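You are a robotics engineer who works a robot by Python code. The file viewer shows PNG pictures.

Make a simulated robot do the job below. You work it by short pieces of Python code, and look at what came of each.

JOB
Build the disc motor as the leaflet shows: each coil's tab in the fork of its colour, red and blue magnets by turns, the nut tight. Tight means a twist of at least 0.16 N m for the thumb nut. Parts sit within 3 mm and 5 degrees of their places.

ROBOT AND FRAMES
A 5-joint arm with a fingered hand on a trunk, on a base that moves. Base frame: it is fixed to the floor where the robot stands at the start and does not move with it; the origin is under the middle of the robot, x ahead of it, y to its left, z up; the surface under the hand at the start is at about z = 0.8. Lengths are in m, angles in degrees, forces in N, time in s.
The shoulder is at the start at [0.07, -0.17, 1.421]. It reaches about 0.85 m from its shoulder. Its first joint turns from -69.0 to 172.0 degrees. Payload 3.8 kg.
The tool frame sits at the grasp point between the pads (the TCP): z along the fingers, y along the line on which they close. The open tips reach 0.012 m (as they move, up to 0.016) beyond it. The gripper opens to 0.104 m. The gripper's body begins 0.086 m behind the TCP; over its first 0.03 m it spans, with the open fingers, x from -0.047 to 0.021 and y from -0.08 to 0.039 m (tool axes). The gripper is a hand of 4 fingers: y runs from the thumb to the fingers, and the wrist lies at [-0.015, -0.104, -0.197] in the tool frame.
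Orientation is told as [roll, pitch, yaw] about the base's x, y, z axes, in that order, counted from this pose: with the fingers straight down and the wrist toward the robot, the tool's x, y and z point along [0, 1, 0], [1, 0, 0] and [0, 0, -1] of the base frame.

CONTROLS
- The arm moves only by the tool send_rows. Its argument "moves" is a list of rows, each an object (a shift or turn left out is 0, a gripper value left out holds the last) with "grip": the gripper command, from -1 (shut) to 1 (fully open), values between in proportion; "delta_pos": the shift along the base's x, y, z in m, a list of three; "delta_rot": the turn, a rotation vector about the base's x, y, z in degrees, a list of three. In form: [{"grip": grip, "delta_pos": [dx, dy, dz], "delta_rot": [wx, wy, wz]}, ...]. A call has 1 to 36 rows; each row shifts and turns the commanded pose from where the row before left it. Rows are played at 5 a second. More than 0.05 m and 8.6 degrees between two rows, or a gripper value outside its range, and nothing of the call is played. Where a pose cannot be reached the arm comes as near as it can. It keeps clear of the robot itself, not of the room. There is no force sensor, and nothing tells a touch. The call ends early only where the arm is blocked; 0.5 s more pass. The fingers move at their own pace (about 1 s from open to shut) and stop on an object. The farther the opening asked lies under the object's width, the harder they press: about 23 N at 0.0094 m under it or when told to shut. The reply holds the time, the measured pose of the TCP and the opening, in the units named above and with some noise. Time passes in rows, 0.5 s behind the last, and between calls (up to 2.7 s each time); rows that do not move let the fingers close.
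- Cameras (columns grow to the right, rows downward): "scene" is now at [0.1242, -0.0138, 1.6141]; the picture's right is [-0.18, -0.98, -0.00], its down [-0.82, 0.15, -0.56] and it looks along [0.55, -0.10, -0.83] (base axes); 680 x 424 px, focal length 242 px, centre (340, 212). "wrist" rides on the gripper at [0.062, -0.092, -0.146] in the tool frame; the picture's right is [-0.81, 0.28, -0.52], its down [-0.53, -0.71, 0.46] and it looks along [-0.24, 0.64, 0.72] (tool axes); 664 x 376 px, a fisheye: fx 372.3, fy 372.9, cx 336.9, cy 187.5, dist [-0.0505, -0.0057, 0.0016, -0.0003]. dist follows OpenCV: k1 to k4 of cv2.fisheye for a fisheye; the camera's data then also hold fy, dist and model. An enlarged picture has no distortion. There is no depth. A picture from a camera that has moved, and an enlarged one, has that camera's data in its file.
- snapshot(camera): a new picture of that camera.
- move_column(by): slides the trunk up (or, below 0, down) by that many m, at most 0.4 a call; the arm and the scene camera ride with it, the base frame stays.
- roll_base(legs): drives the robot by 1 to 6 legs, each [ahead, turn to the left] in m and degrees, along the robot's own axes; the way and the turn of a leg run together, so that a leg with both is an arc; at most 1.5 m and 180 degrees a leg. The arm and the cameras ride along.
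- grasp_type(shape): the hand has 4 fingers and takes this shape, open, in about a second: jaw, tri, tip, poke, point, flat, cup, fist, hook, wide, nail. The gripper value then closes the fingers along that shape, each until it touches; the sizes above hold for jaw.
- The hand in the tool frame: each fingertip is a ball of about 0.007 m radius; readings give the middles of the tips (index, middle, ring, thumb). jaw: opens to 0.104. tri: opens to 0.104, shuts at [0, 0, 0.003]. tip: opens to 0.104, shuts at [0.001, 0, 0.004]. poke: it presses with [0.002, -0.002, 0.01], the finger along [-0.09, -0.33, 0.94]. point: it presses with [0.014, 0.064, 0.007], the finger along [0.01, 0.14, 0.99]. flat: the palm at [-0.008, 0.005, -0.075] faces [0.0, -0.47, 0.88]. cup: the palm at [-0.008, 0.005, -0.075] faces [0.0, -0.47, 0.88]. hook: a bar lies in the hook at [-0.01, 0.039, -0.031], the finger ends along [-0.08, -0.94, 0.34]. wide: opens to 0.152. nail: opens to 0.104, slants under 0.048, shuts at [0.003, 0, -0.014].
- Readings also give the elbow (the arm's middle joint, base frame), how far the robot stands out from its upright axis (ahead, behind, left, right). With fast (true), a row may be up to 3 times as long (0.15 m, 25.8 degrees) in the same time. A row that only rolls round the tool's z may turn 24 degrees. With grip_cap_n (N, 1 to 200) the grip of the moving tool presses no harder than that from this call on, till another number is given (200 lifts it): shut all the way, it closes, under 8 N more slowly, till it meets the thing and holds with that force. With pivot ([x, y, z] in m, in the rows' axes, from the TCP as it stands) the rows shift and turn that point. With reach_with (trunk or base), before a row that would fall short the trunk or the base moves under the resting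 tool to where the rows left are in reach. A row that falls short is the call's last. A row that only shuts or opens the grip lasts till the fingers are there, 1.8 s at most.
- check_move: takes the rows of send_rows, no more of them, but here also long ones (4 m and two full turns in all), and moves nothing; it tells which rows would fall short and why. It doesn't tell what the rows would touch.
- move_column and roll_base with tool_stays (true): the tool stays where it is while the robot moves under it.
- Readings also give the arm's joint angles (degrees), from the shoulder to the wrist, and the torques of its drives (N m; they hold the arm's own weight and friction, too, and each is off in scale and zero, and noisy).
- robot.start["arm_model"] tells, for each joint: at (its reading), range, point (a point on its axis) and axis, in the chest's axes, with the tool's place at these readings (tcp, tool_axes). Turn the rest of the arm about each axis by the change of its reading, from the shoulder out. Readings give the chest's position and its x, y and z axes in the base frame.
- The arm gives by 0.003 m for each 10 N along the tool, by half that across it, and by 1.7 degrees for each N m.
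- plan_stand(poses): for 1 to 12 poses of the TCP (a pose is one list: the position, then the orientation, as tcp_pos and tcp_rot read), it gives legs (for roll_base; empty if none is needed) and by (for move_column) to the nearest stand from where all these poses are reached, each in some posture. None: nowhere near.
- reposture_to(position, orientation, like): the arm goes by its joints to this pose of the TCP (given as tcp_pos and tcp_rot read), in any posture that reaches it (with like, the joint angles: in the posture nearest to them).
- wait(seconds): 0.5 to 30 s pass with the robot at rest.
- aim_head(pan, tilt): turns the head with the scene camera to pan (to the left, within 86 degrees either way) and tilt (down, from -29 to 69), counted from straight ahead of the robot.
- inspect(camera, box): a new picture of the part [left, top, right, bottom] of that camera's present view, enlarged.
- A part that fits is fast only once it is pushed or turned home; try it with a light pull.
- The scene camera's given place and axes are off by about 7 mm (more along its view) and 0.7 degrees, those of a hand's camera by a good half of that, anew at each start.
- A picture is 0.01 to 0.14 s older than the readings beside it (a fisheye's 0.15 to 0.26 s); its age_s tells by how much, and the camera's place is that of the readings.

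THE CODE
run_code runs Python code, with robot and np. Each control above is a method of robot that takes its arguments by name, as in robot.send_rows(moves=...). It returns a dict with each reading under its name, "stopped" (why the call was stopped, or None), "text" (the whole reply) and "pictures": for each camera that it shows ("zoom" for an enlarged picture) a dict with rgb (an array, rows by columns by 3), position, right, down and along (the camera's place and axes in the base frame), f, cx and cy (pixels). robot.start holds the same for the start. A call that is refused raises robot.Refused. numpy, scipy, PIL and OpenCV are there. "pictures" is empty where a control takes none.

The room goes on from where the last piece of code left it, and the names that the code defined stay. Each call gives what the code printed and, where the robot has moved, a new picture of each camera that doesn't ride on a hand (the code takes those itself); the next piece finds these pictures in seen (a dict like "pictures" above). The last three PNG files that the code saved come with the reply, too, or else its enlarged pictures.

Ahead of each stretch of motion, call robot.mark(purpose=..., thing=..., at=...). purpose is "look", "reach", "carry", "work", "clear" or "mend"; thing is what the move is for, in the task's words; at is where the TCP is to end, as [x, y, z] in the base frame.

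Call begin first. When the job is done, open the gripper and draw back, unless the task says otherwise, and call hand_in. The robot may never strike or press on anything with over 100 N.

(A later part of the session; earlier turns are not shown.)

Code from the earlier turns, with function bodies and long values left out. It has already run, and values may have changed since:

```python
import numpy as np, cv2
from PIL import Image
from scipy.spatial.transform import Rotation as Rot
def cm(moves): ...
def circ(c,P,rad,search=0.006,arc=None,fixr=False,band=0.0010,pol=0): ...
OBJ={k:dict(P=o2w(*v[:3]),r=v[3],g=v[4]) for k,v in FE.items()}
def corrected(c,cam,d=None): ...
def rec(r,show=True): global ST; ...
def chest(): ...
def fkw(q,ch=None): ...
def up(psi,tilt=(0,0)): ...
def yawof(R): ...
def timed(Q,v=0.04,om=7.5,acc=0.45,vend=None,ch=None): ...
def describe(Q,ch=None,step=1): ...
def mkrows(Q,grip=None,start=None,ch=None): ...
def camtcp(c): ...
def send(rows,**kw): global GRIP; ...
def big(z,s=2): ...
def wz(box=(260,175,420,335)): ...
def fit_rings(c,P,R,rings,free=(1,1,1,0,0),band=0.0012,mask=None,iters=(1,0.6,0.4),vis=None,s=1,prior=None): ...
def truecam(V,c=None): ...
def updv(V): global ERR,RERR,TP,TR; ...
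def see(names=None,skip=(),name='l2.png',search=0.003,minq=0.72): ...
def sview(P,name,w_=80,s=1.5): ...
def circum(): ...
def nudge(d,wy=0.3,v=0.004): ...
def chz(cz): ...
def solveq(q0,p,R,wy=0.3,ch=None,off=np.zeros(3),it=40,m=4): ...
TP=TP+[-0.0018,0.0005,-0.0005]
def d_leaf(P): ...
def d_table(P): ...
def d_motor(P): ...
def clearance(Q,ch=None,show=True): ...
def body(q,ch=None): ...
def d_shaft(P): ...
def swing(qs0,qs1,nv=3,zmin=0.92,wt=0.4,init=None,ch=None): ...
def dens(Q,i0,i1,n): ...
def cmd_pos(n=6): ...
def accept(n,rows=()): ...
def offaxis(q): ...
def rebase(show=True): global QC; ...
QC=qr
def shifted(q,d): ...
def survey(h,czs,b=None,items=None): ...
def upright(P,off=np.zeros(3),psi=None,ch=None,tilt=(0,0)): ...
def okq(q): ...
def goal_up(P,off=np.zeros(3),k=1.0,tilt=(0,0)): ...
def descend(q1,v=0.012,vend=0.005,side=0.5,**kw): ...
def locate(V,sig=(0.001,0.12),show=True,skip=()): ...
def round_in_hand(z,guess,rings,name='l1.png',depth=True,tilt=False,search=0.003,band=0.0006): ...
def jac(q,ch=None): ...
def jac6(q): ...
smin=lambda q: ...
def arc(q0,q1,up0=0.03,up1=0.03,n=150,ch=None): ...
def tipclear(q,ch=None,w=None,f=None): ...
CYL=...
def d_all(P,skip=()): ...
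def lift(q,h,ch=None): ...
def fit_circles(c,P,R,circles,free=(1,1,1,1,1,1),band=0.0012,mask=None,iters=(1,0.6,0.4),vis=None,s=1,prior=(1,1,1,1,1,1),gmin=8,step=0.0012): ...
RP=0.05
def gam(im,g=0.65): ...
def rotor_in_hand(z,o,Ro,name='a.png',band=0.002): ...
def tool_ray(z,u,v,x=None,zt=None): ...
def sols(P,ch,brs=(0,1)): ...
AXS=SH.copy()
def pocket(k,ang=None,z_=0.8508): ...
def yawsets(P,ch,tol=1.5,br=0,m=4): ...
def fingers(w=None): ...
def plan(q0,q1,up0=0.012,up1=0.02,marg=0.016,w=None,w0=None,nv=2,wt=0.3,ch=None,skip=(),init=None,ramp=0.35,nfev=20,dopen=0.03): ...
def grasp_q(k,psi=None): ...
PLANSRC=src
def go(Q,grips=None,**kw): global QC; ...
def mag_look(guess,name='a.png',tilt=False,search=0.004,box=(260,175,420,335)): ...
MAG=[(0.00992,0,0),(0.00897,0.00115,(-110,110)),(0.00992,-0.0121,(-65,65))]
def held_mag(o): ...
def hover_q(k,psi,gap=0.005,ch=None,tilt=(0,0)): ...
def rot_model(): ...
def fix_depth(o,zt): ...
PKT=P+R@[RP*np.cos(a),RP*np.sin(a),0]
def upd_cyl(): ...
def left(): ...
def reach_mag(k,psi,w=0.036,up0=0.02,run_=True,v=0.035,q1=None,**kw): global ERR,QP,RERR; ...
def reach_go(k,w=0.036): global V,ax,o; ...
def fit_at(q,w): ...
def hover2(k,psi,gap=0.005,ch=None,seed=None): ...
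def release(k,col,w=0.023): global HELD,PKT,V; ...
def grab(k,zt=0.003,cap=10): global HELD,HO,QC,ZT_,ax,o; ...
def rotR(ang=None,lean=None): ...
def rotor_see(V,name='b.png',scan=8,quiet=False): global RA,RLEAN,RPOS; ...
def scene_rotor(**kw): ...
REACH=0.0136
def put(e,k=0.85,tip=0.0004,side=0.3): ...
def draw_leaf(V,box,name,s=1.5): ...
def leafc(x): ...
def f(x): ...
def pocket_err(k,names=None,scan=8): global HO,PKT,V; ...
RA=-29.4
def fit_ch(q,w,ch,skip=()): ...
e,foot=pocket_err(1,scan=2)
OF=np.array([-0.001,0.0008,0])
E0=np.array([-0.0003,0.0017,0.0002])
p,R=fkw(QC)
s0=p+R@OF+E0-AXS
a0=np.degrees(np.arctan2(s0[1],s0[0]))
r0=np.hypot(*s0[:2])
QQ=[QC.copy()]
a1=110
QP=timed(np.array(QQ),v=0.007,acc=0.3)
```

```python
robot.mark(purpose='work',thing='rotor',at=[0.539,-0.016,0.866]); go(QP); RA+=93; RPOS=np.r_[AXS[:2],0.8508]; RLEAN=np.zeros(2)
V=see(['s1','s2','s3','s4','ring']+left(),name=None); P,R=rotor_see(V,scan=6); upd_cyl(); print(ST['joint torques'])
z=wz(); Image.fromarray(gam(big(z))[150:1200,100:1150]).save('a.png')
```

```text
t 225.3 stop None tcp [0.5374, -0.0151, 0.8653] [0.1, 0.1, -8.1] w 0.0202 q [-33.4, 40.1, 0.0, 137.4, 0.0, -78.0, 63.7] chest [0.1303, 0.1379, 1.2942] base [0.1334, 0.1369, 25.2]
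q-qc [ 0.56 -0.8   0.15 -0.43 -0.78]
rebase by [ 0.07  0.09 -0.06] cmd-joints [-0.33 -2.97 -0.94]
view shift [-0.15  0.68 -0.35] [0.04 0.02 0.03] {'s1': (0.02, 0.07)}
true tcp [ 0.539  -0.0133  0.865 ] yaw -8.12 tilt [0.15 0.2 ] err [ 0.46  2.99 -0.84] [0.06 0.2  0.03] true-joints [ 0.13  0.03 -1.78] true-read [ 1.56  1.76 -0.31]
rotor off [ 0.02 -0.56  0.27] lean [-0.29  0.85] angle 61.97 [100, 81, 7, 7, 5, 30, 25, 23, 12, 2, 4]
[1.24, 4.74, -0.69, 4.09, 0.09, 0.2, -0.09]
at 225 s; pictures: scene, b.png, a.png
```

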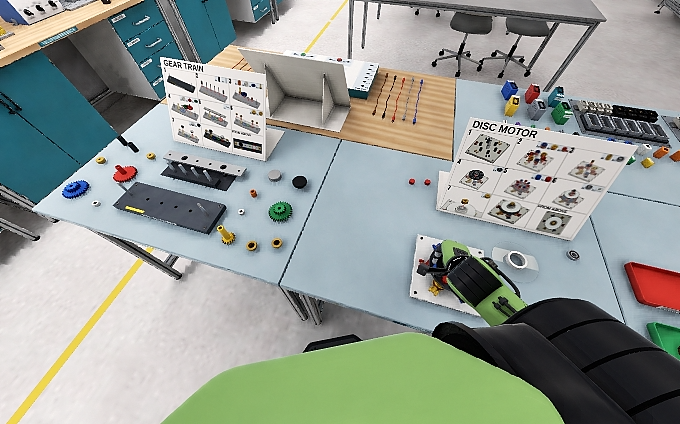

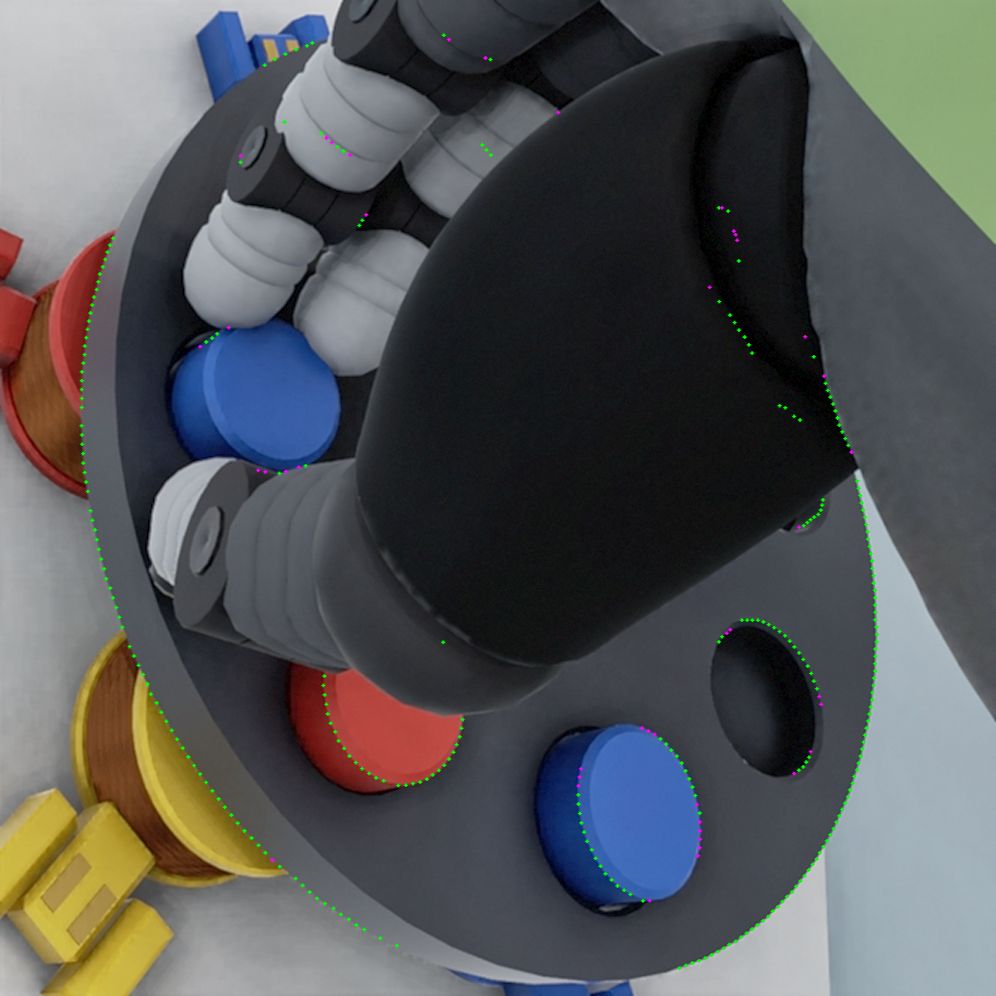

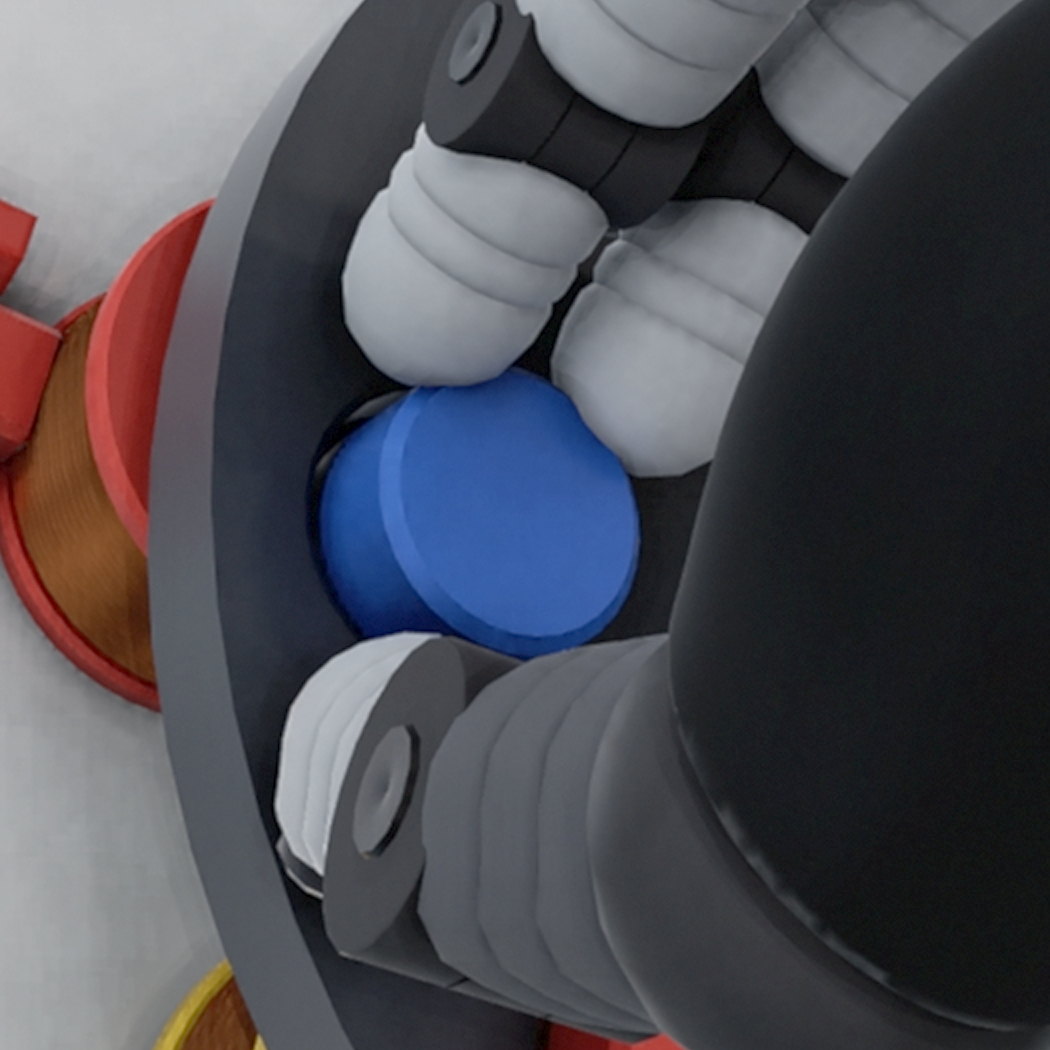

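```python
RPOS=np.r_[AXS[:2],0.8508]; RLEAN=np.zeros(2); ERR=np.array([0.0,0.001,0.0003]); RERR=np.eye(3); TL=(0,-6)
P=OBJ['mR2']['P']; q1=upright(np.array([P[0],P[1],0.811])-ERR,np.array([-0.001,0,0.0028]),psi=-5,tilt=TL)
QQ=plan(QC,q1,w=0.034,w0=0.021,up0=0.025,up1=0.015,dopen=0.025,marg=0.014,wt=0.1); QP=timed(QQ,v=0.04,vend=0.008); describe(QP); print(cm(mkrows(QP)))
print([int(((d_leaf(B)-rr)*1e3).min()) for B,rr in (body(q) for q in QP)])
```

```text
costs [np.float64(0.247), np.float64(0.247), np.float64(0.247)]
clear mm [ 0  9 15 24 32 58 55 29 22 25 14 17  9  5] min inner 10.9 max tilt 9.1 body [0.009 0.07  0.029]
0 [ 0.538 -0.016  0.866] yaw -8.1 [-0.1  0.2] [-34.  41. 137. -77.  65.]
1 [ 0.542 -0.015  0.875] yaw -9.0 [-0.7  0.1] [-33.  42. 139. -80.  65.]
2 [ 0.566 -0.009  0.885] yaw -9.2 [-2.9  0.4] [-29.  41. 137. -81.  63.]
3 [ 0.604 -0.001  0.888] yaw -8.6 [-5.4  0.7] [-22.  38. 133. -79.  59.]
4 [0.641 0.007 0.888] yaw -8.0 [-7.3  0.8] [-16.  35. 127. -78.  54.]
5 [0.679 0.015 0.886] yaw -7.7 [-8.6  0.8] [ -9.  33. 121. -76.  49.]
6 [0.717 0.022 0.883] yaw -7.7 [-9.1  0.6] [ -3.  30. 114. -74.  45.]
7 [0.755 0.029 0.878] yaw -7.7 [-8.8  0.2] [  4.  28. 105. -72.  41.]
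8 [0.791 0.034 0.871] yaw -7.5 [-7.9 -0.4] [ 11.  26.  96. -69.  36.]
9 [0.822 0.036 0.863] yaw -7.2 [-6.5 -1.4] [ 17.  24.  86. -67.  32.]
10 [0.848 0.035 0.853] yaw -6.7 [-4.9 -2.7] [ 23.  23.  76. -64.  29.]
11 [0.867 0.031 0.844] yaw -6.2 [-3.3 -3.9] [ 28.  23.  68. -61.  26.]
12 [0.878 0.026 0.835] yaw -5.7 [-1.9 -4.8] [ 31.  22.  60. -59.  23.]
13 [0.885 0.023 0.827] yaw -5.3 [-0.9 -5.5] [ 34.  22.  55. -56.  22.]
14 [0.889 0.02  0.821] yaw -4.9 [-0.3 -5.9] [ 35.  22.  51. -55.  21.]
15 [0.89  0.019 0.815] yaw -4.7 [-0. -6.] [ 36.  22.  49. -53.  20.]
16 [0.89  0.019 0.813] yaw -4.6 [ 0. -6.] [ 36.  22.  48. -53.  20.]
every row is in reach
[235, 237, 224, 197, 169, 138, 106, 75, 42, 18, 13, 13, 14, 10, 9, 9, 9]
at 225 s; pictures: scene
```

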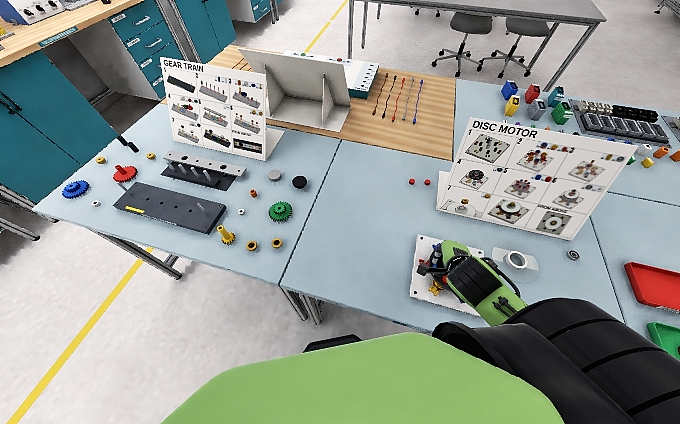

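```python
PLANSRC=PLANSRC.replace("bn=np.minimum([0.035,0.02,0.015],bodyc([q0,q1]).min(0))","b0,b1=bodyc([q0,q1])").replace("40*np.minimum(bodyc(Q[2:-2:3])-bn,0).ravel()","50*np.minimum(bodyc(Q[2:-1:2])-np.minimum([0.035,0.02,0.015],np.minimum(b0+0.17*e0[2:-1:2,None],b1+0.17*e1[2:-1:2,None])),0).ravel()"); exec(PLANSRC)
QQ=plan(QC,q1,w=0.034,w0=0.021,up0=0.025,up1=0.01,dopen=0.025,marg=0.014,wt=0.1); QP=timed(QQ,v=0.038,vend=0.007); describe(QP,step=2)
cl=[int(((d_leaf(B)-rr)*1e3).min()) for B,rr in (body(q) for q in QP)]; print(cl); assert min(cl)>=8 and min(cl[:-5])>=13
robot.mark(purpose='reach',thing='red magnet',at=[0.889,0.019,0.814]); go(QP,[(0.025,0.034)])
V=see(['s1','s2','s3','s4']+left(),name=None); k='mR2'
def mag_look2(guess,name='a.png',tilt=False,ax0=None,search=0.004):
    z=wz(); c=corrected(z,'wrist'); p,R=camtcp(z); P=p+R@guess; vis=big(z); zz=np.array([0,0,1.]) if ax0 is None else R@ax0; Rg=Rot.from_rotvec(np.cross([0,0,1.],zz)).as_matrix()
    P1,r_,inl,_,_=circ(c,P,0.00992,search,band=0.0008)
    P2,R2,info=fit_rings(c,P1,Rg,MAG,(1,1,1,tilt,tilt),band=0.0006,vis=vis,s=2,prior=(1,1,0.0007,0.05,0.05)); Image.fromarray(vis[150:1200,100:1150]).save(name)
    o=R.T@(P2-p); ax=R.T@R2[:,2]; print('in tool',(o*1e3).round(2),'axis',np.degrees(ax[:2]).round(2),info); return o,ax
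o,ax=mag_look2(TR.T@(OBJ[k]['P']-TP)); print('map says',(TR.T@(OBJ[k]['P']-TP)*1e3).round(2))
z=sview([0.85,-0.01,0.93],'b.png',60,1.4)
```

```text
costs [np.float64(0.257), np.float64(0.257), np.float64(0.257)]
clear mm [ 0  9 15 24 34 60 59 39 32 31 18 18  8  4] min inner 10.5 max tilt 10.3 body [0.009 0.069 0.029]
0 [ 0.538 -0.016  0.866] yaw -8.1 [-0.1  0.2] [-34.  41. 137. -77.  65.]
2 [ 0.565 -0.009  0.885] yaw -9.0 [-2.8  0.3] [-29.  41. 138. -81.  63.]
4 [0.635 0.009 0.889] yaw -6.9 [-7.4  0.6] [-17.  36. 129. -77.  54.]
6 [0.706 0.026 0.887] yaw -5.1 [-9.9 -0. ] [ -5.  30. 117. -73.  44.]
8 [0.778 0.039 0.88 ] yaw -4.1 [-9.9 -1.4] [  8.  26. 101. -69.  35.]
10 [0.84  0.041 0.862] yaw -3.8 [-7.1 -3.3] [ 20.  23.  82. -64.  27.]
12 [0.874 0.031 0.841] yaw -4.3 [-3.5 -4.9] [ 29.  22.  65. -59.  23.]
14 [0.886 0.023 0.825] yaw -4.6 [-1.1 -5.7] [ 34.  22.  54. -56.  21.]
16 [0.89  0.019 0.815] yaw -4.7 [-0.1 -6. ] [ 36.  22.  49. -53.  20.]
17 [0.89  0.019 0.813] yaw -4.6 [ 0. -6.] [ 36.  22.  48. -53.  20.]
[235, 237, 225, 201, 175, 147, 119, 91, 61, 34, 20, 20, 16, 14, 11, 9, 9, 9]
t 229.1 stop None tcp [0.8892, 0.0203, 0.8133] [-5.8, 0.0, -4.5] w 0.0325 q [35.3, 21.8, 0.0, 49.8, 0.0, -53.5, 20.0] chest [0.1305, 0.138, 1.2942] base [0.1334, 0.1369, 25.2]
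q-qc [-0.58 -0.06  1.37 -0.71  0.14]
rebase by [-0.04  0.08  0.13] cmd-joints [ 1.68 -1.66 -1.43]
view shift [ 0.71 -1.48 -0.56] [-0.03 -0.01 -0.06] {'mR1': (0.08, 0.05), 'mR2': (0.08, 0.05)}
true tcp [0.8884 0.0213 0.8132] yaw -4.55 tilt [-0.03 -5.98] err [-1.44  2.24 -0.18] [ 0.06  0.06 -0.05] true-joints [ 0.24  0.58 -1.6 ] true-read [-0.8   0.99 -0.06]
in tool [-2.21  1.4   2.29] axis [-5.95  0.02] [(90, 0.02), (45, 0.05), (33, -0.08)]
map says [-2.38  1.44  2.48]
at 229 s; pictures: scene, a.png, b.png
```

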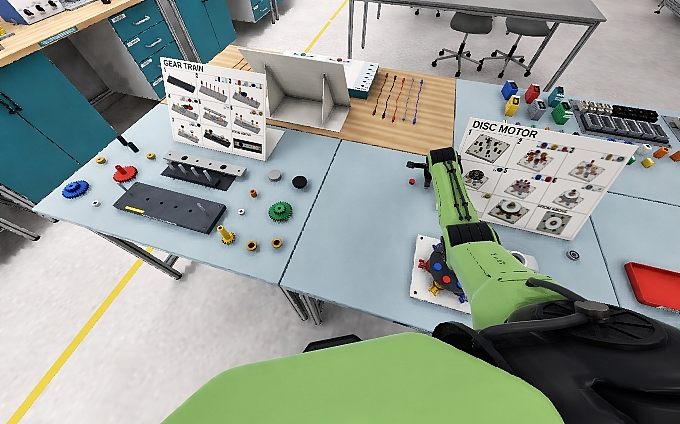

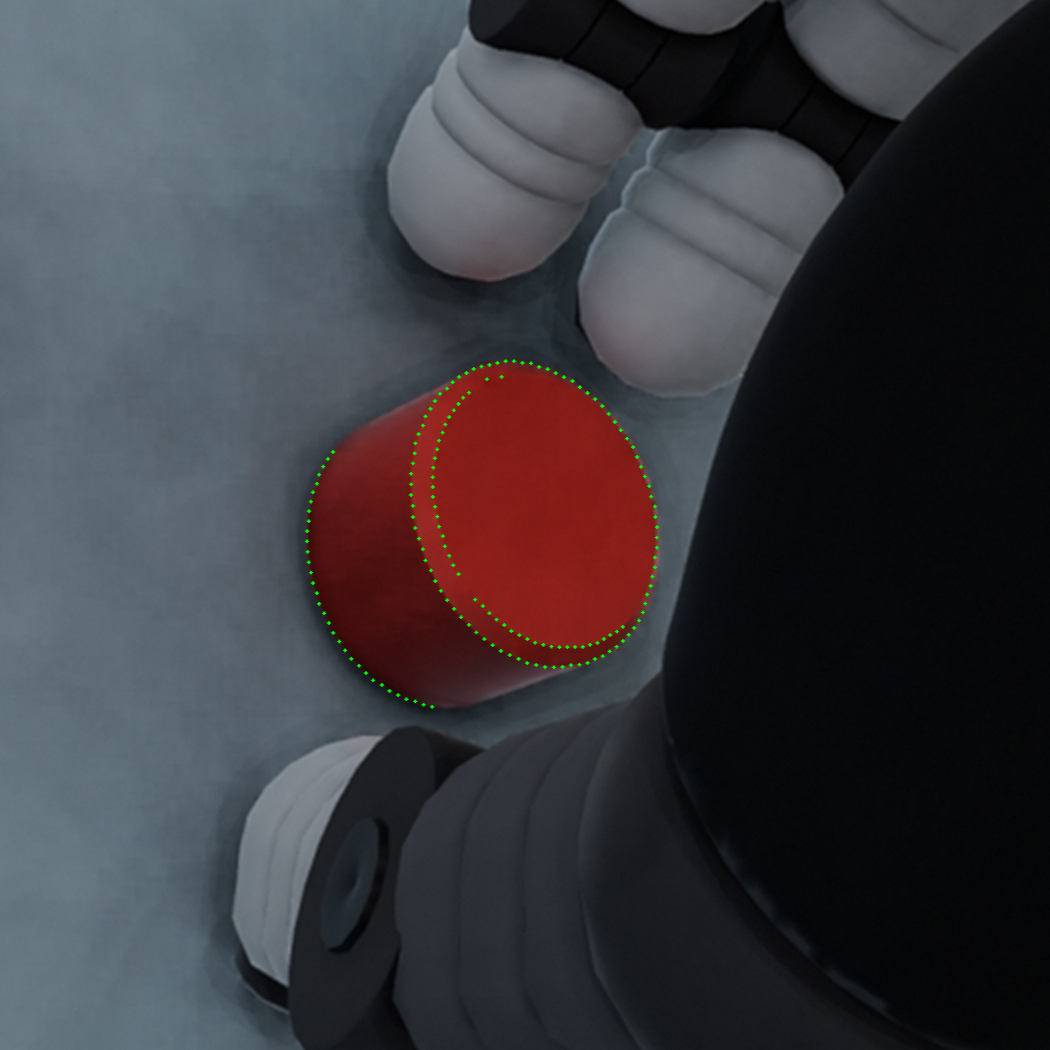

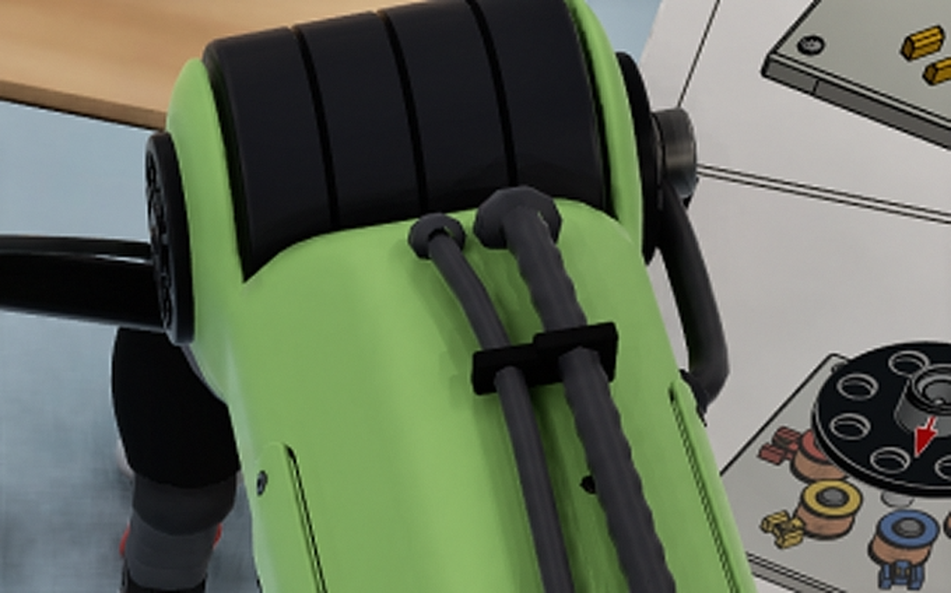

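```python
AX0=ax.copy(); send([{'grip':-1}],grip_cap_n=10); print(ST['fingertips'])
o,ax=mag_look2(np.array([-0.0015,0.0005,0.0024]),tilt=True,ax0=AX0); HO=o.copy(); HELD=held_mag(HO); CYL.pop('mR2')
RA_old=RA; scene_rotor(scan=2); RPOS=np.r_[AXS[:2],0.8508]; RLEAN=np.zeros(2); upd_cyl()
ERR=np.array([-0.0003,0.0018,0.0002]); RERR=np.eye(3)
q1=hover_q(0,-9,tilt=TL); print(fit_at(lift(q1,-0.006),0.021))
QQ=plan(QC,q1,up0=0.012,up1=0.015,marg=0.014,w=0.0138,wt=0.1); QP=timed(QQ,v=0.036,vend=0.008,acc=0.3); describe(QP,step=2); print(cm(mkrows(QP)))
print([int(((d_leaf(B)-rr)*1e3).min()) for B,rr in (body(q) for q in QP)])
```

```text
t 230.4 stop None tcp [0.8892, 0.0201, 0.8133] [-5.9, 0.0, -4.5] w 0.0127 q [35.3, 21.8, 0.0, 49.9, 0.0, -53.6, 20.1] chest [0.1306, 0.138, 1.2942] base [0.1334, 0.1369, 25.2]
[[0.0089, 0.0127, 0.003], [-0.0088, 0.0158, 0.0036], [-0.0244, -0.0073, -0.0569], [-0.0006, -0.0142, 0.0032]]
in tool [-2.62  1.66  3.5 ] axis [-5.67 -0.42] [(54, 0.01), (25, -0.02), (19, -0.01)]
view shift [0.07 0.29 0.12] [ 0.01 -0.01  0.01] {'s1': (0.03, -0.02), 's3': (0.04, 0.03), 'bR': (0.03, -0.04), 'mR1': (0.04, -0.01)}
rotor off [-2.43  0.51  4.62] lean [-0.06 -0.36] angle 61.41 [32, 64, 0, 27, 11, 58, 5, 0, 0, 0, 0]
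[21.9 22.6 29.9 38.2 58.5  6.1  9.5 20.3 30.8 53.6  0.8  5.3 13.  33.7
 29.7]
costs [np.float64(0.186), np.float64(0.186), np.float64(0.186)]
clear mm [-3  4 10 15 21 30 32 42 47 47 33 15 12  6] min inner 7.9 max tilt 6.0 body [0.01  0.068 0.053]
0 [0.89  0.019 0.813] yaw -4.5 [-0.1 -6. ] [ 36.  22.  49. -53.  20.]
2 [0.881 0.025 0.822] yaw -4.6 [-0.3 -5.8] [ 33.  22.  55. -57.  21.]
4 [0.841 0.04  0.833] yaw -4.5 [-1.3 -4.8] [ 24.  22.  73. -64.  25.]
6 [0.783 0.041 0.85 ] yaw -5.5 [-2.9 -3.5] [ 13.  23.  92. -72.  31.]
8 [0.718 0.024 0.87 ] yaw -7.3 [-4.4 -3.1] [  1.  27. 110. -79.  39.]
10 [0.652 0.004 0.88 ] yaw -9.0 [-3.4 -4.1] [-10.  32. 123. -84.  47.]
12 [ 0.608 -0.009  0.881] yaw -9.7 [-1.7 -5.2] [-17.  35. 130. -88.  51.]
14 [ 0.587 -0.015  0.879] yaw -9.6 [-0.6 -5.9] [-21.  36. 133. -88.  53.]
16 [ 0.579 -0.017  0.873] yaw -9.1 [-0.1 -6. ] [-22.  36. 133. -87.  53.]
17 [ 0.579 -0.017  0.872] yaw -8.9 [ 0. -6.] [-22.  36. 133. -87.  53.]
every row is in reach
[9, 9, 13, 18, 25, 23, 39, 66, 94, 123, 150, 170, 184, 193, 199, 201, 202, 201]
at 230 s; pictures: scene, a.png, b.png
```

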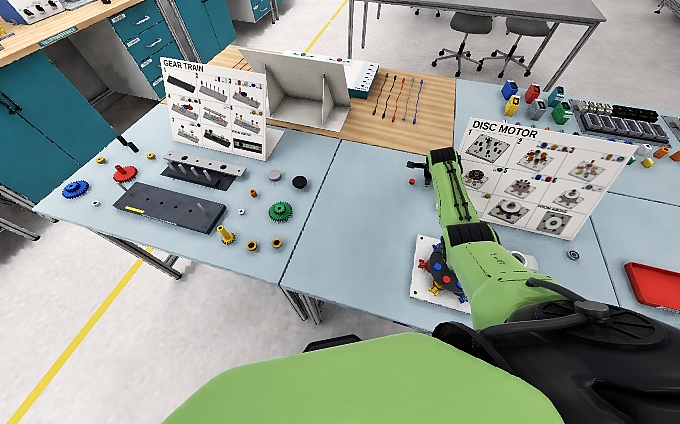

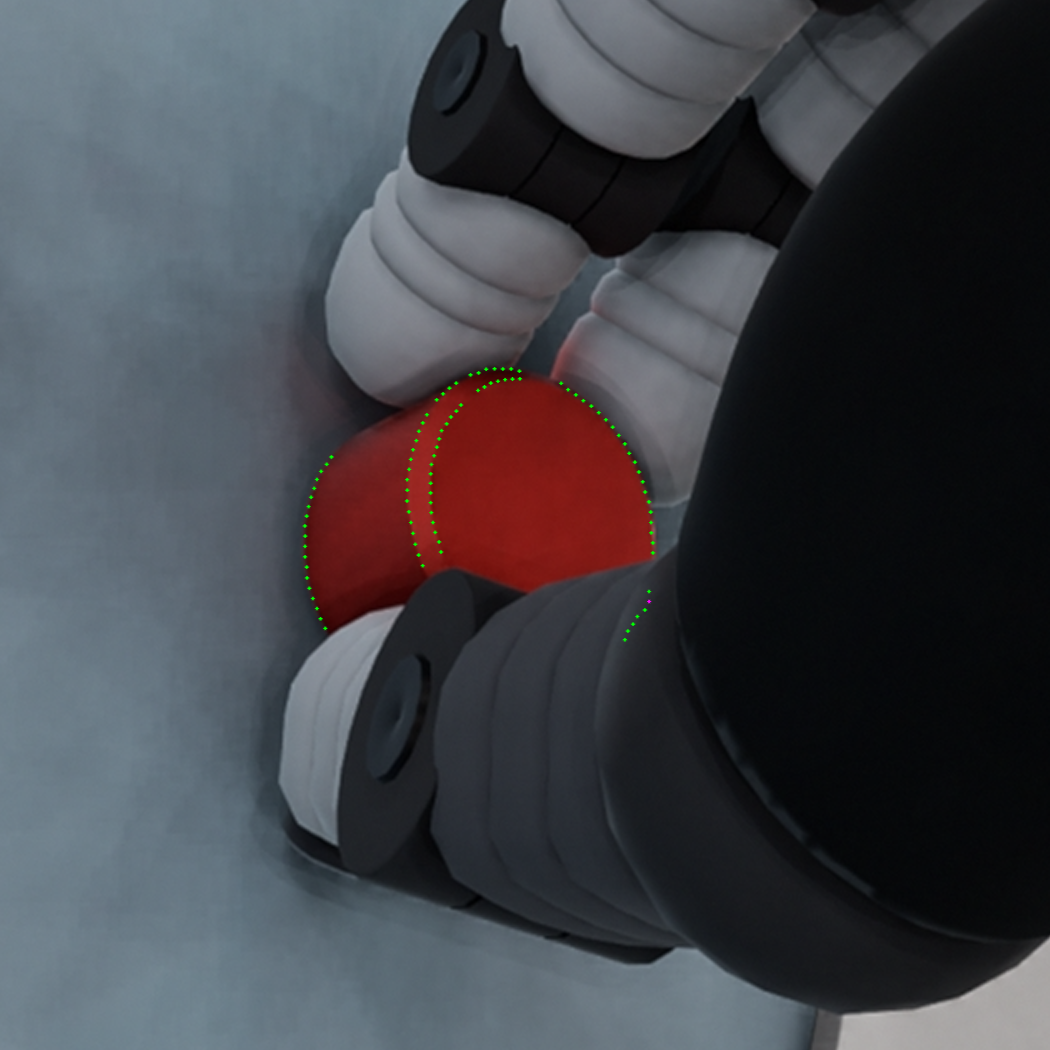

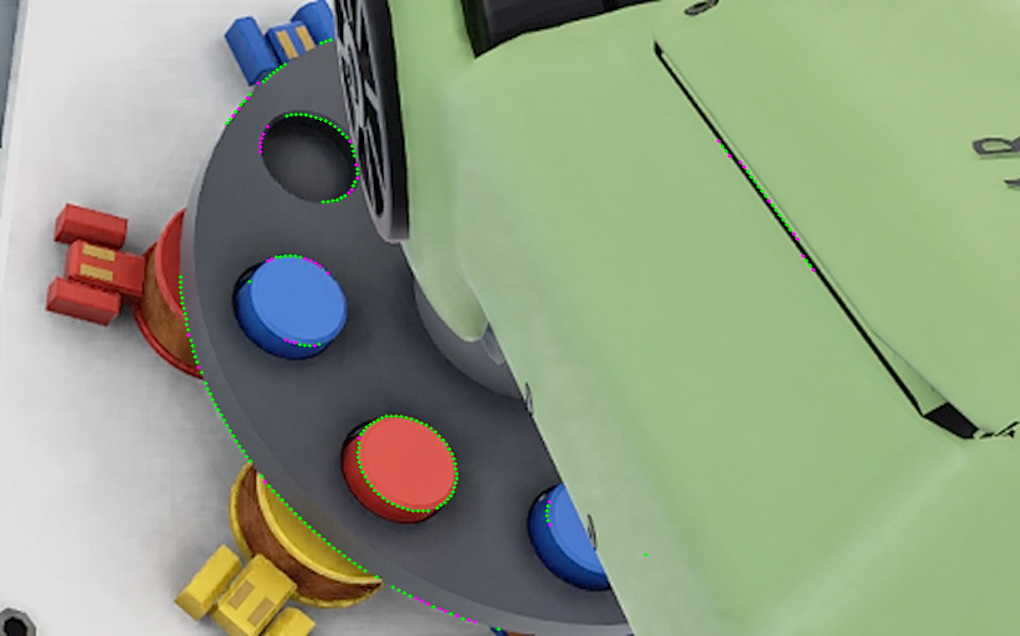

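```python
robot.mark(purpose='carry',thing='red magnet',at=[float(x) for x in pocket(0,z_=0.865)]); go(QP)
def pocket_err(k,names=None,scan=8,ax0=None,zt=None):
    global HO,PKT,V,ax
    V=see(names or ['s1','s2','s3','s4','ring']+left(),name=None); P,R=rotor_see(V,scan=scan); o,ax=mag_look2(HO,tilt=True,ax0=ax0)
    if zt is not None: o=fix_depth(o,(zt+o[2])/2)
    HO=o.copy(); cam=truecam(V)['position']; sh=(P-cam)/(P-cam)[2]*0.65*(0.8511-P[2]) if np.hypot(*RLEAN)<1 else 0
    a=np.radians(45*k); PKT=P+sh+R@[RP*np.cos(a),RP*np.sin(a),0]; foot=TP+TR@(o+0.0131*(-ax)); e=foot-PKT
    print('foot - pocket',(e*1e3).round(2),'lean',np.degrees((TR@ax)[:2]).round(1),'fingertips over the disc %.1f'%((TP[2]-REACH-PKT[2])*1e3)); return e,o-0.0131*ax
e,foot=pocket_err(0,scan=2,ax0=AX0,zt=0.0024)
```

```text
t 234.1 stop None tcp [0.5796, -0.0171, 0.8723] [-5.8, 0.2, -9.2] w 0.0098 q [-21.9, 35.4, 0.0, 132.9, 0.0, -87.5, 52.8] chest [0.1304, 0.138, 1.2942] base [0.1334, 0.1369, 25.2]
q-qc [ 0.44 -0.43  0.17 -0.79 -0.31]
rebase by [ 0.31  0.12 -0.16] cmd-joints [ 0.72 -1.33 -1.18]
view shift [ 0.52 -1.72  0.88] [-0.08 -0.04 -0.04] {'s1': (0.04, 0.08)}
true tcp [ 0.5803 -0.0159  0.873 ] yaw -9.09 tilt [ 0.19 -5.89] err [1.06 1.4  1.29] [0.17 0.01 0.11] true-joints [1.78 0.08 0.11] true-read [0.67 1.21 0.7 ]
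rotor off [-0.1  -0.19  1.36] lean [-0.11 -0.04] angle 61.73 [64, 62, 23, 7, 10, 21, 0, 10, 5, 0, 2]
in tool [-2.9   1.94  2.16] axis [-5.79  1.73] [(46, -0.02), (23, 0.02), (17, 0.01)]
foot - pocket [1.5  0.15 6.39] lean [ 1.9 -0.2] fingertips over the disc 7.9
at 234 s; pictures: scene, b.png, a.png
```

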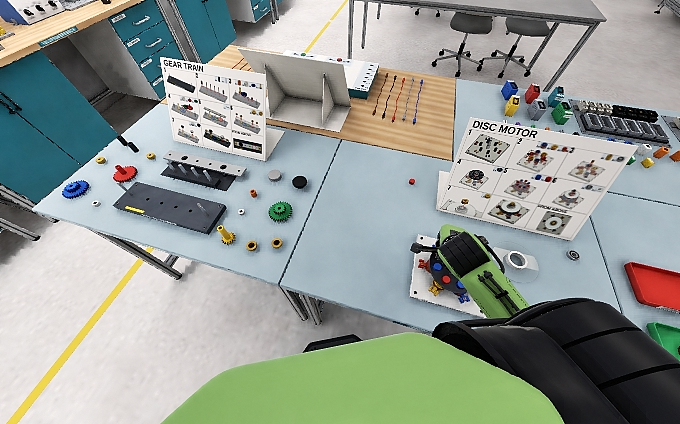

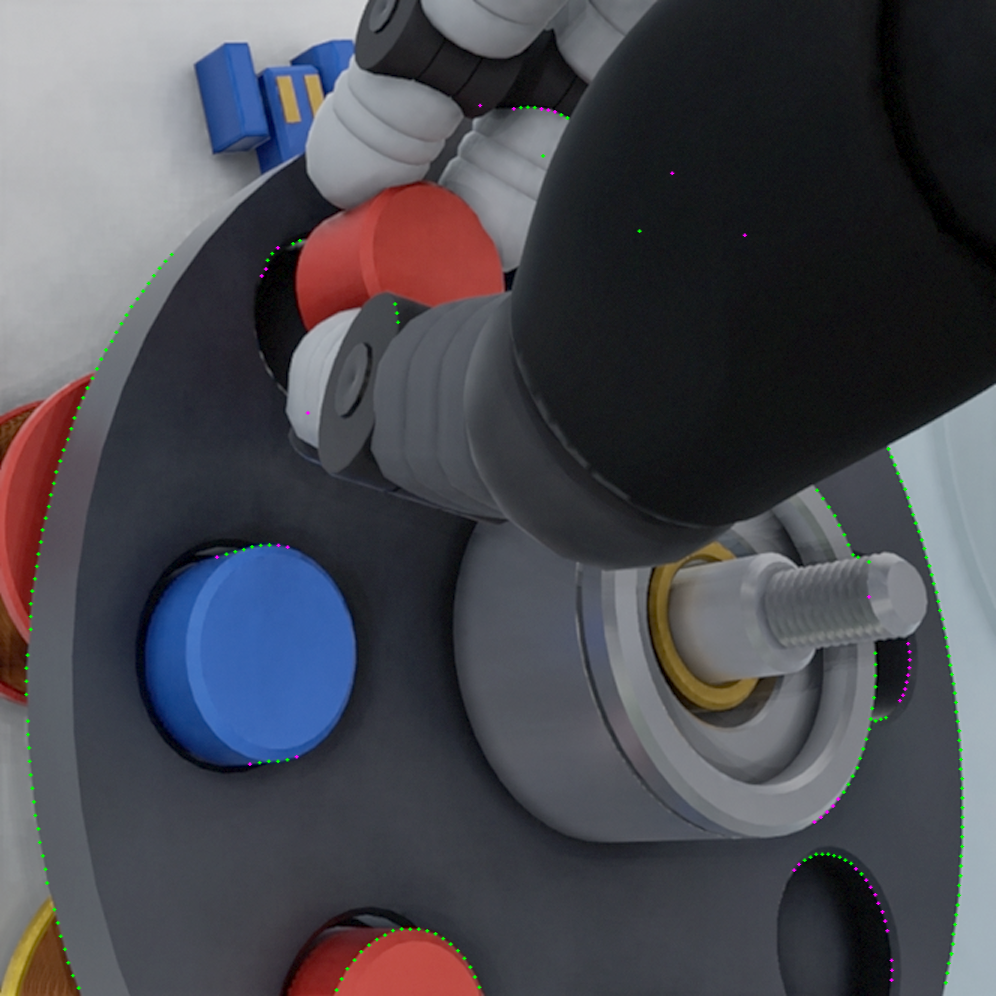

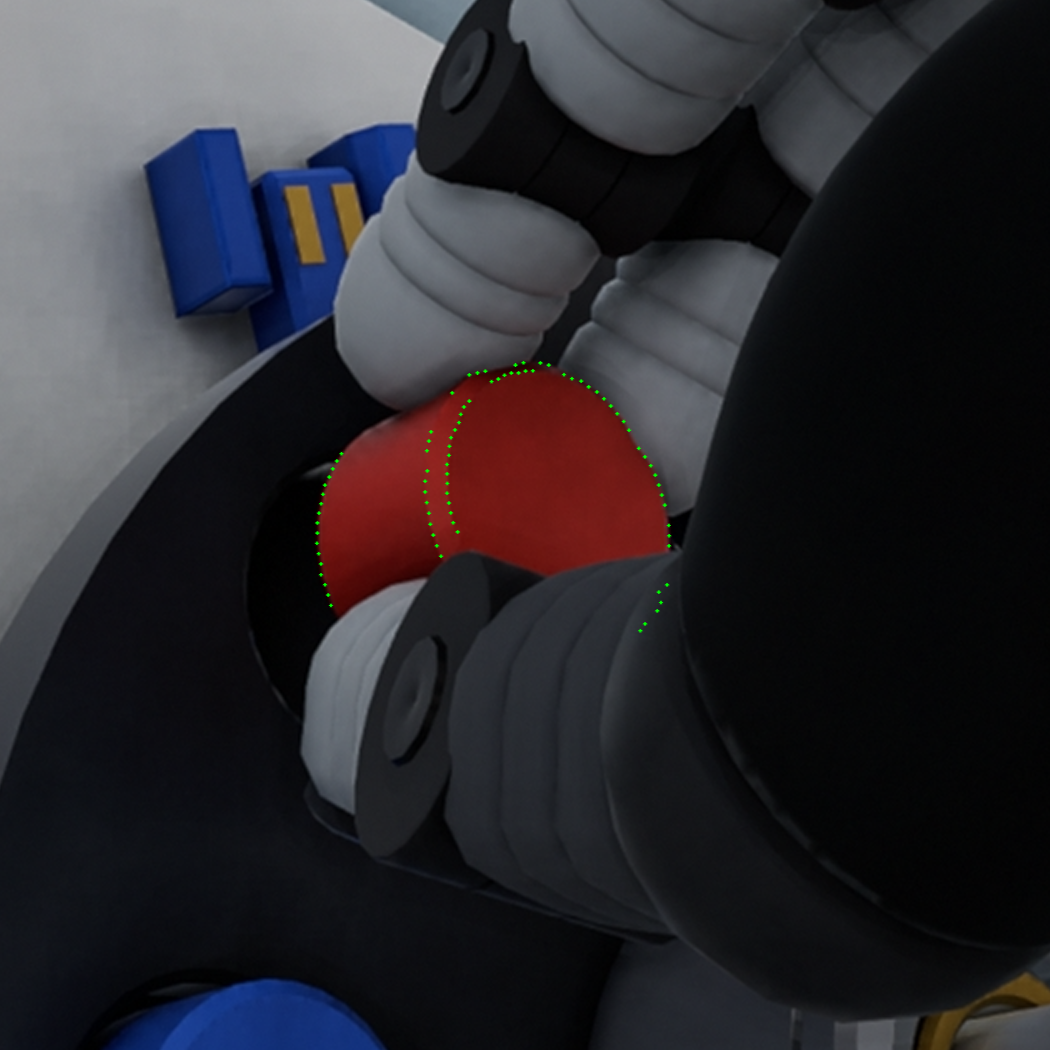

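```python
put(e,k=0.9,tip=0.0007); e,foot=pocket_err(0,scan=2,ax0=AX0,zt=0.0024)
```

```text
shift [-1.35 -0.13 -7.15] [ 0. -0. -0. -0. -0. -0.]
t 235.3 stop None tcp [0.5762, -0.0172, 0.867] [-6.0, 0.3, -7.3] w 0.0098 q [-23.1, 35.4, 0.0, 132.3, 0.0, -85.0, 51.9] chest [0.1303, 0.138, 1.2942] base [0.1334, 0.1369, 25.2]
q-qc [ 0.04 -0.21  0.55 -0.55 -0.2 ]
rebase by [0.2  0.04 0.03] cmd-joints [ 1.9  -1.63 -1.89]
[3.67, 4.93, -0.73, 4.09, 0.11, 0.27, -0.11]
view shift [-0.05 -0.34 -0.05] [-0.02  0.   -0.01] {'s1': (0.01, 0.09)}
true tcp [ 0.5762 -0.0153  0.8659] yaw -7.32 tilt [ 0.21 -5.82] err [-1.78  2.09  1.32] [0.26 0.05 0.15] true-joints [ 0.11  0.47 -0.57] true-read [ 0.02  1.92 -1.05]
rotor off [-0.69  0.19  1.96] lean [-0.08  0.73] angle 62.21 [59, 56, 29, 2, 10, 23, 0, 5, 14, 0, 0]
in tool [-2.84  1.92  1.94] axis [-5.87  2.07] [(47, 0.01), (22, 0.01), (16, 0.01)]
foot - pocket [-1.69  0.64 -0.17] lean [ 2.3 -0.4] fingertips over the disc 1.2
at 235 s; pictures: scene, b.png, a.png
```

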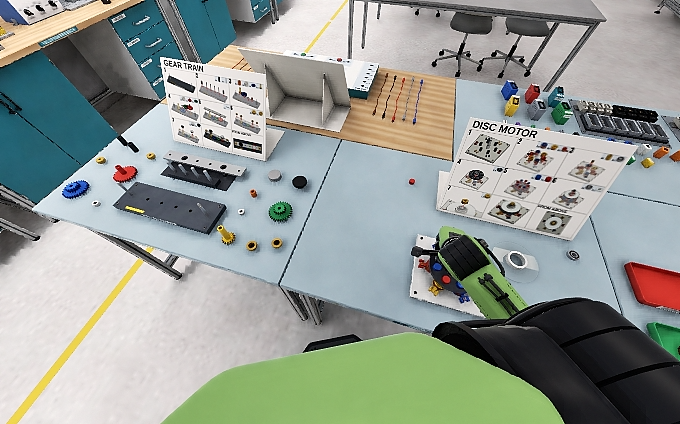

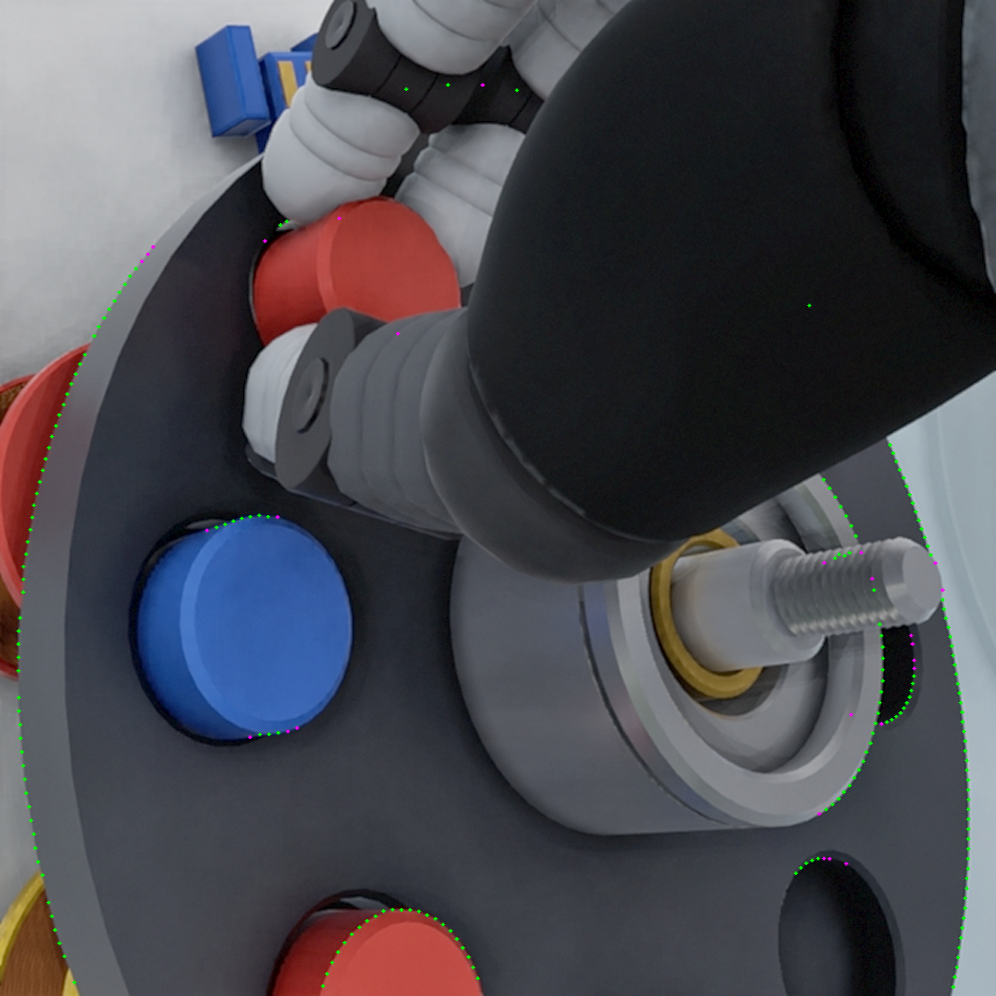

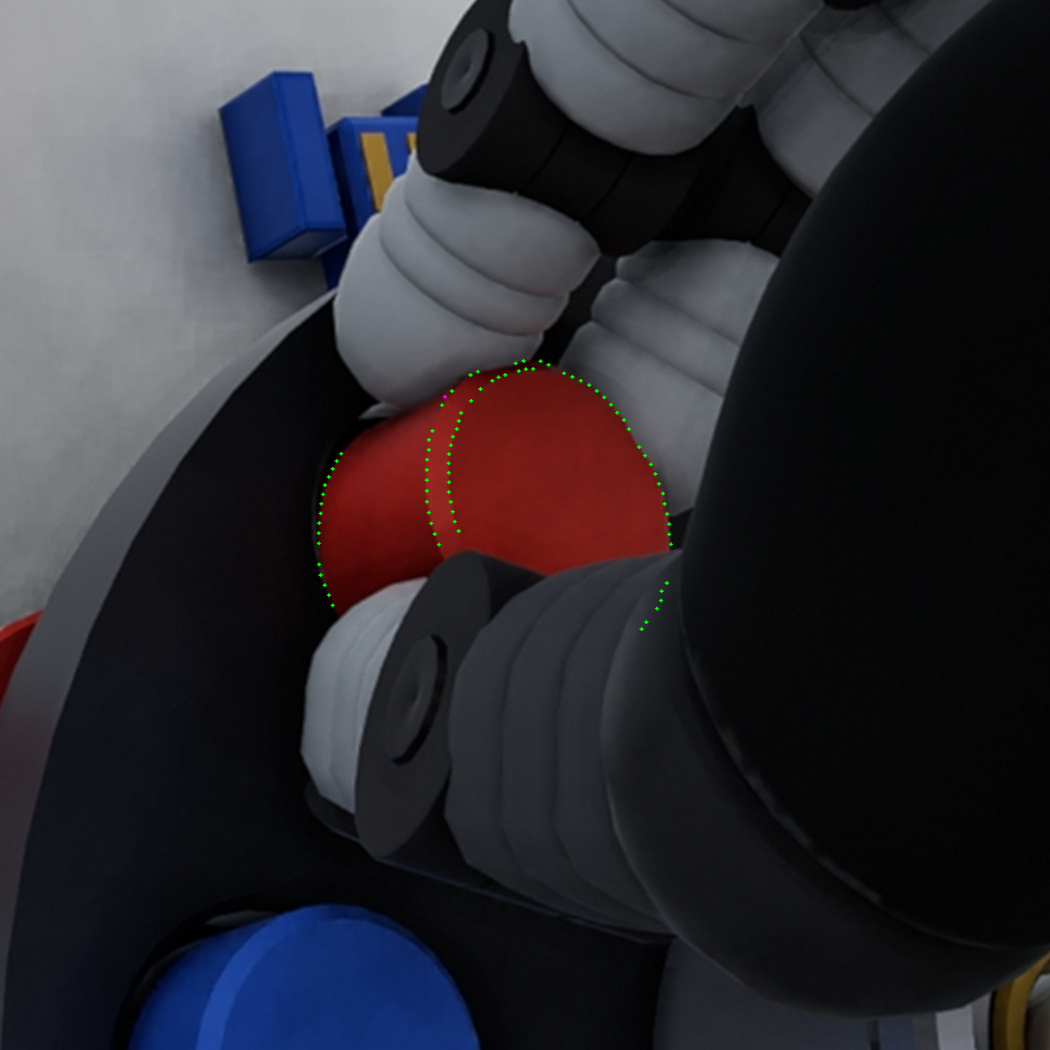

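```python
def hop(d,upz=0.0009,down=-0.0005):
    p,R=fkw(QC); pts=[[0,0,upz],[d[0],d[1],upz],[d[0],d[1],down]]; Q=[QC.copy()]
    for x in pts: Q.append(solveq(Q[-1],p+np.array(x),R)[0])
    go(np.array(Q))
robot.mark(purpose='work',thing='red magnet',at=[float(x) for x in pocket(0,z_=0.865)])
hop([0.0014,-0.0005]); e,foot=pocket_err(0,scan=2,ax0=AX0,zt=0.0024)
```

```text
t 236.1 stop None tcp [0.5796, -0.0173, 0.8645] [-6.0, 0.2, -7.3] w 0.0097 q [-22.8, 35.3, 0.0, 131.8, 0.0, -84.7, 51.7] chest [0.1304, 0.138, 1.2942] base [0.1334, 0.1369, 25.2]
q-qc [ 0.12 -0.3   0.36 -0.32 -0.38]
rebase by [-0.08 -0.07 -0.  ] cmd-joints [ 0.9  -2.13 -1.25]
view shift [ 0.23 -0.84  0.33] [-0.04 -0.02 -0.03] {'s1': (0.02, 0.07)}
true tcp [ 0.5793 -0.0158  0.8649] yaw -7.47 tilt [ 0.07 -5.87] err [-0.05  2.12  0.84] [ 0.23 -0.    0.01] true-joints [ 0.85 -0.   -0.41] true-read [-0.27  1.47  0.43]
rotor off [-0.21 -0.04  0.99] lean [0.25 0.71] angle 61.38 [55, 57, 30, 4, 11, 21, 0, 5, 14, 0, 1]
in tool [-3.01  1.99  2.31] axis [-5.85  1.52] [(48, -0.0), (20, -0.01), (17, 0.01)]
foot - pocket [ 0.65 -0.03 -0.9 ] lean [ 1.6 -0.2] fingertips over the disc 0.6
at 236 s; pictures: scene, b.png, a.png
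```

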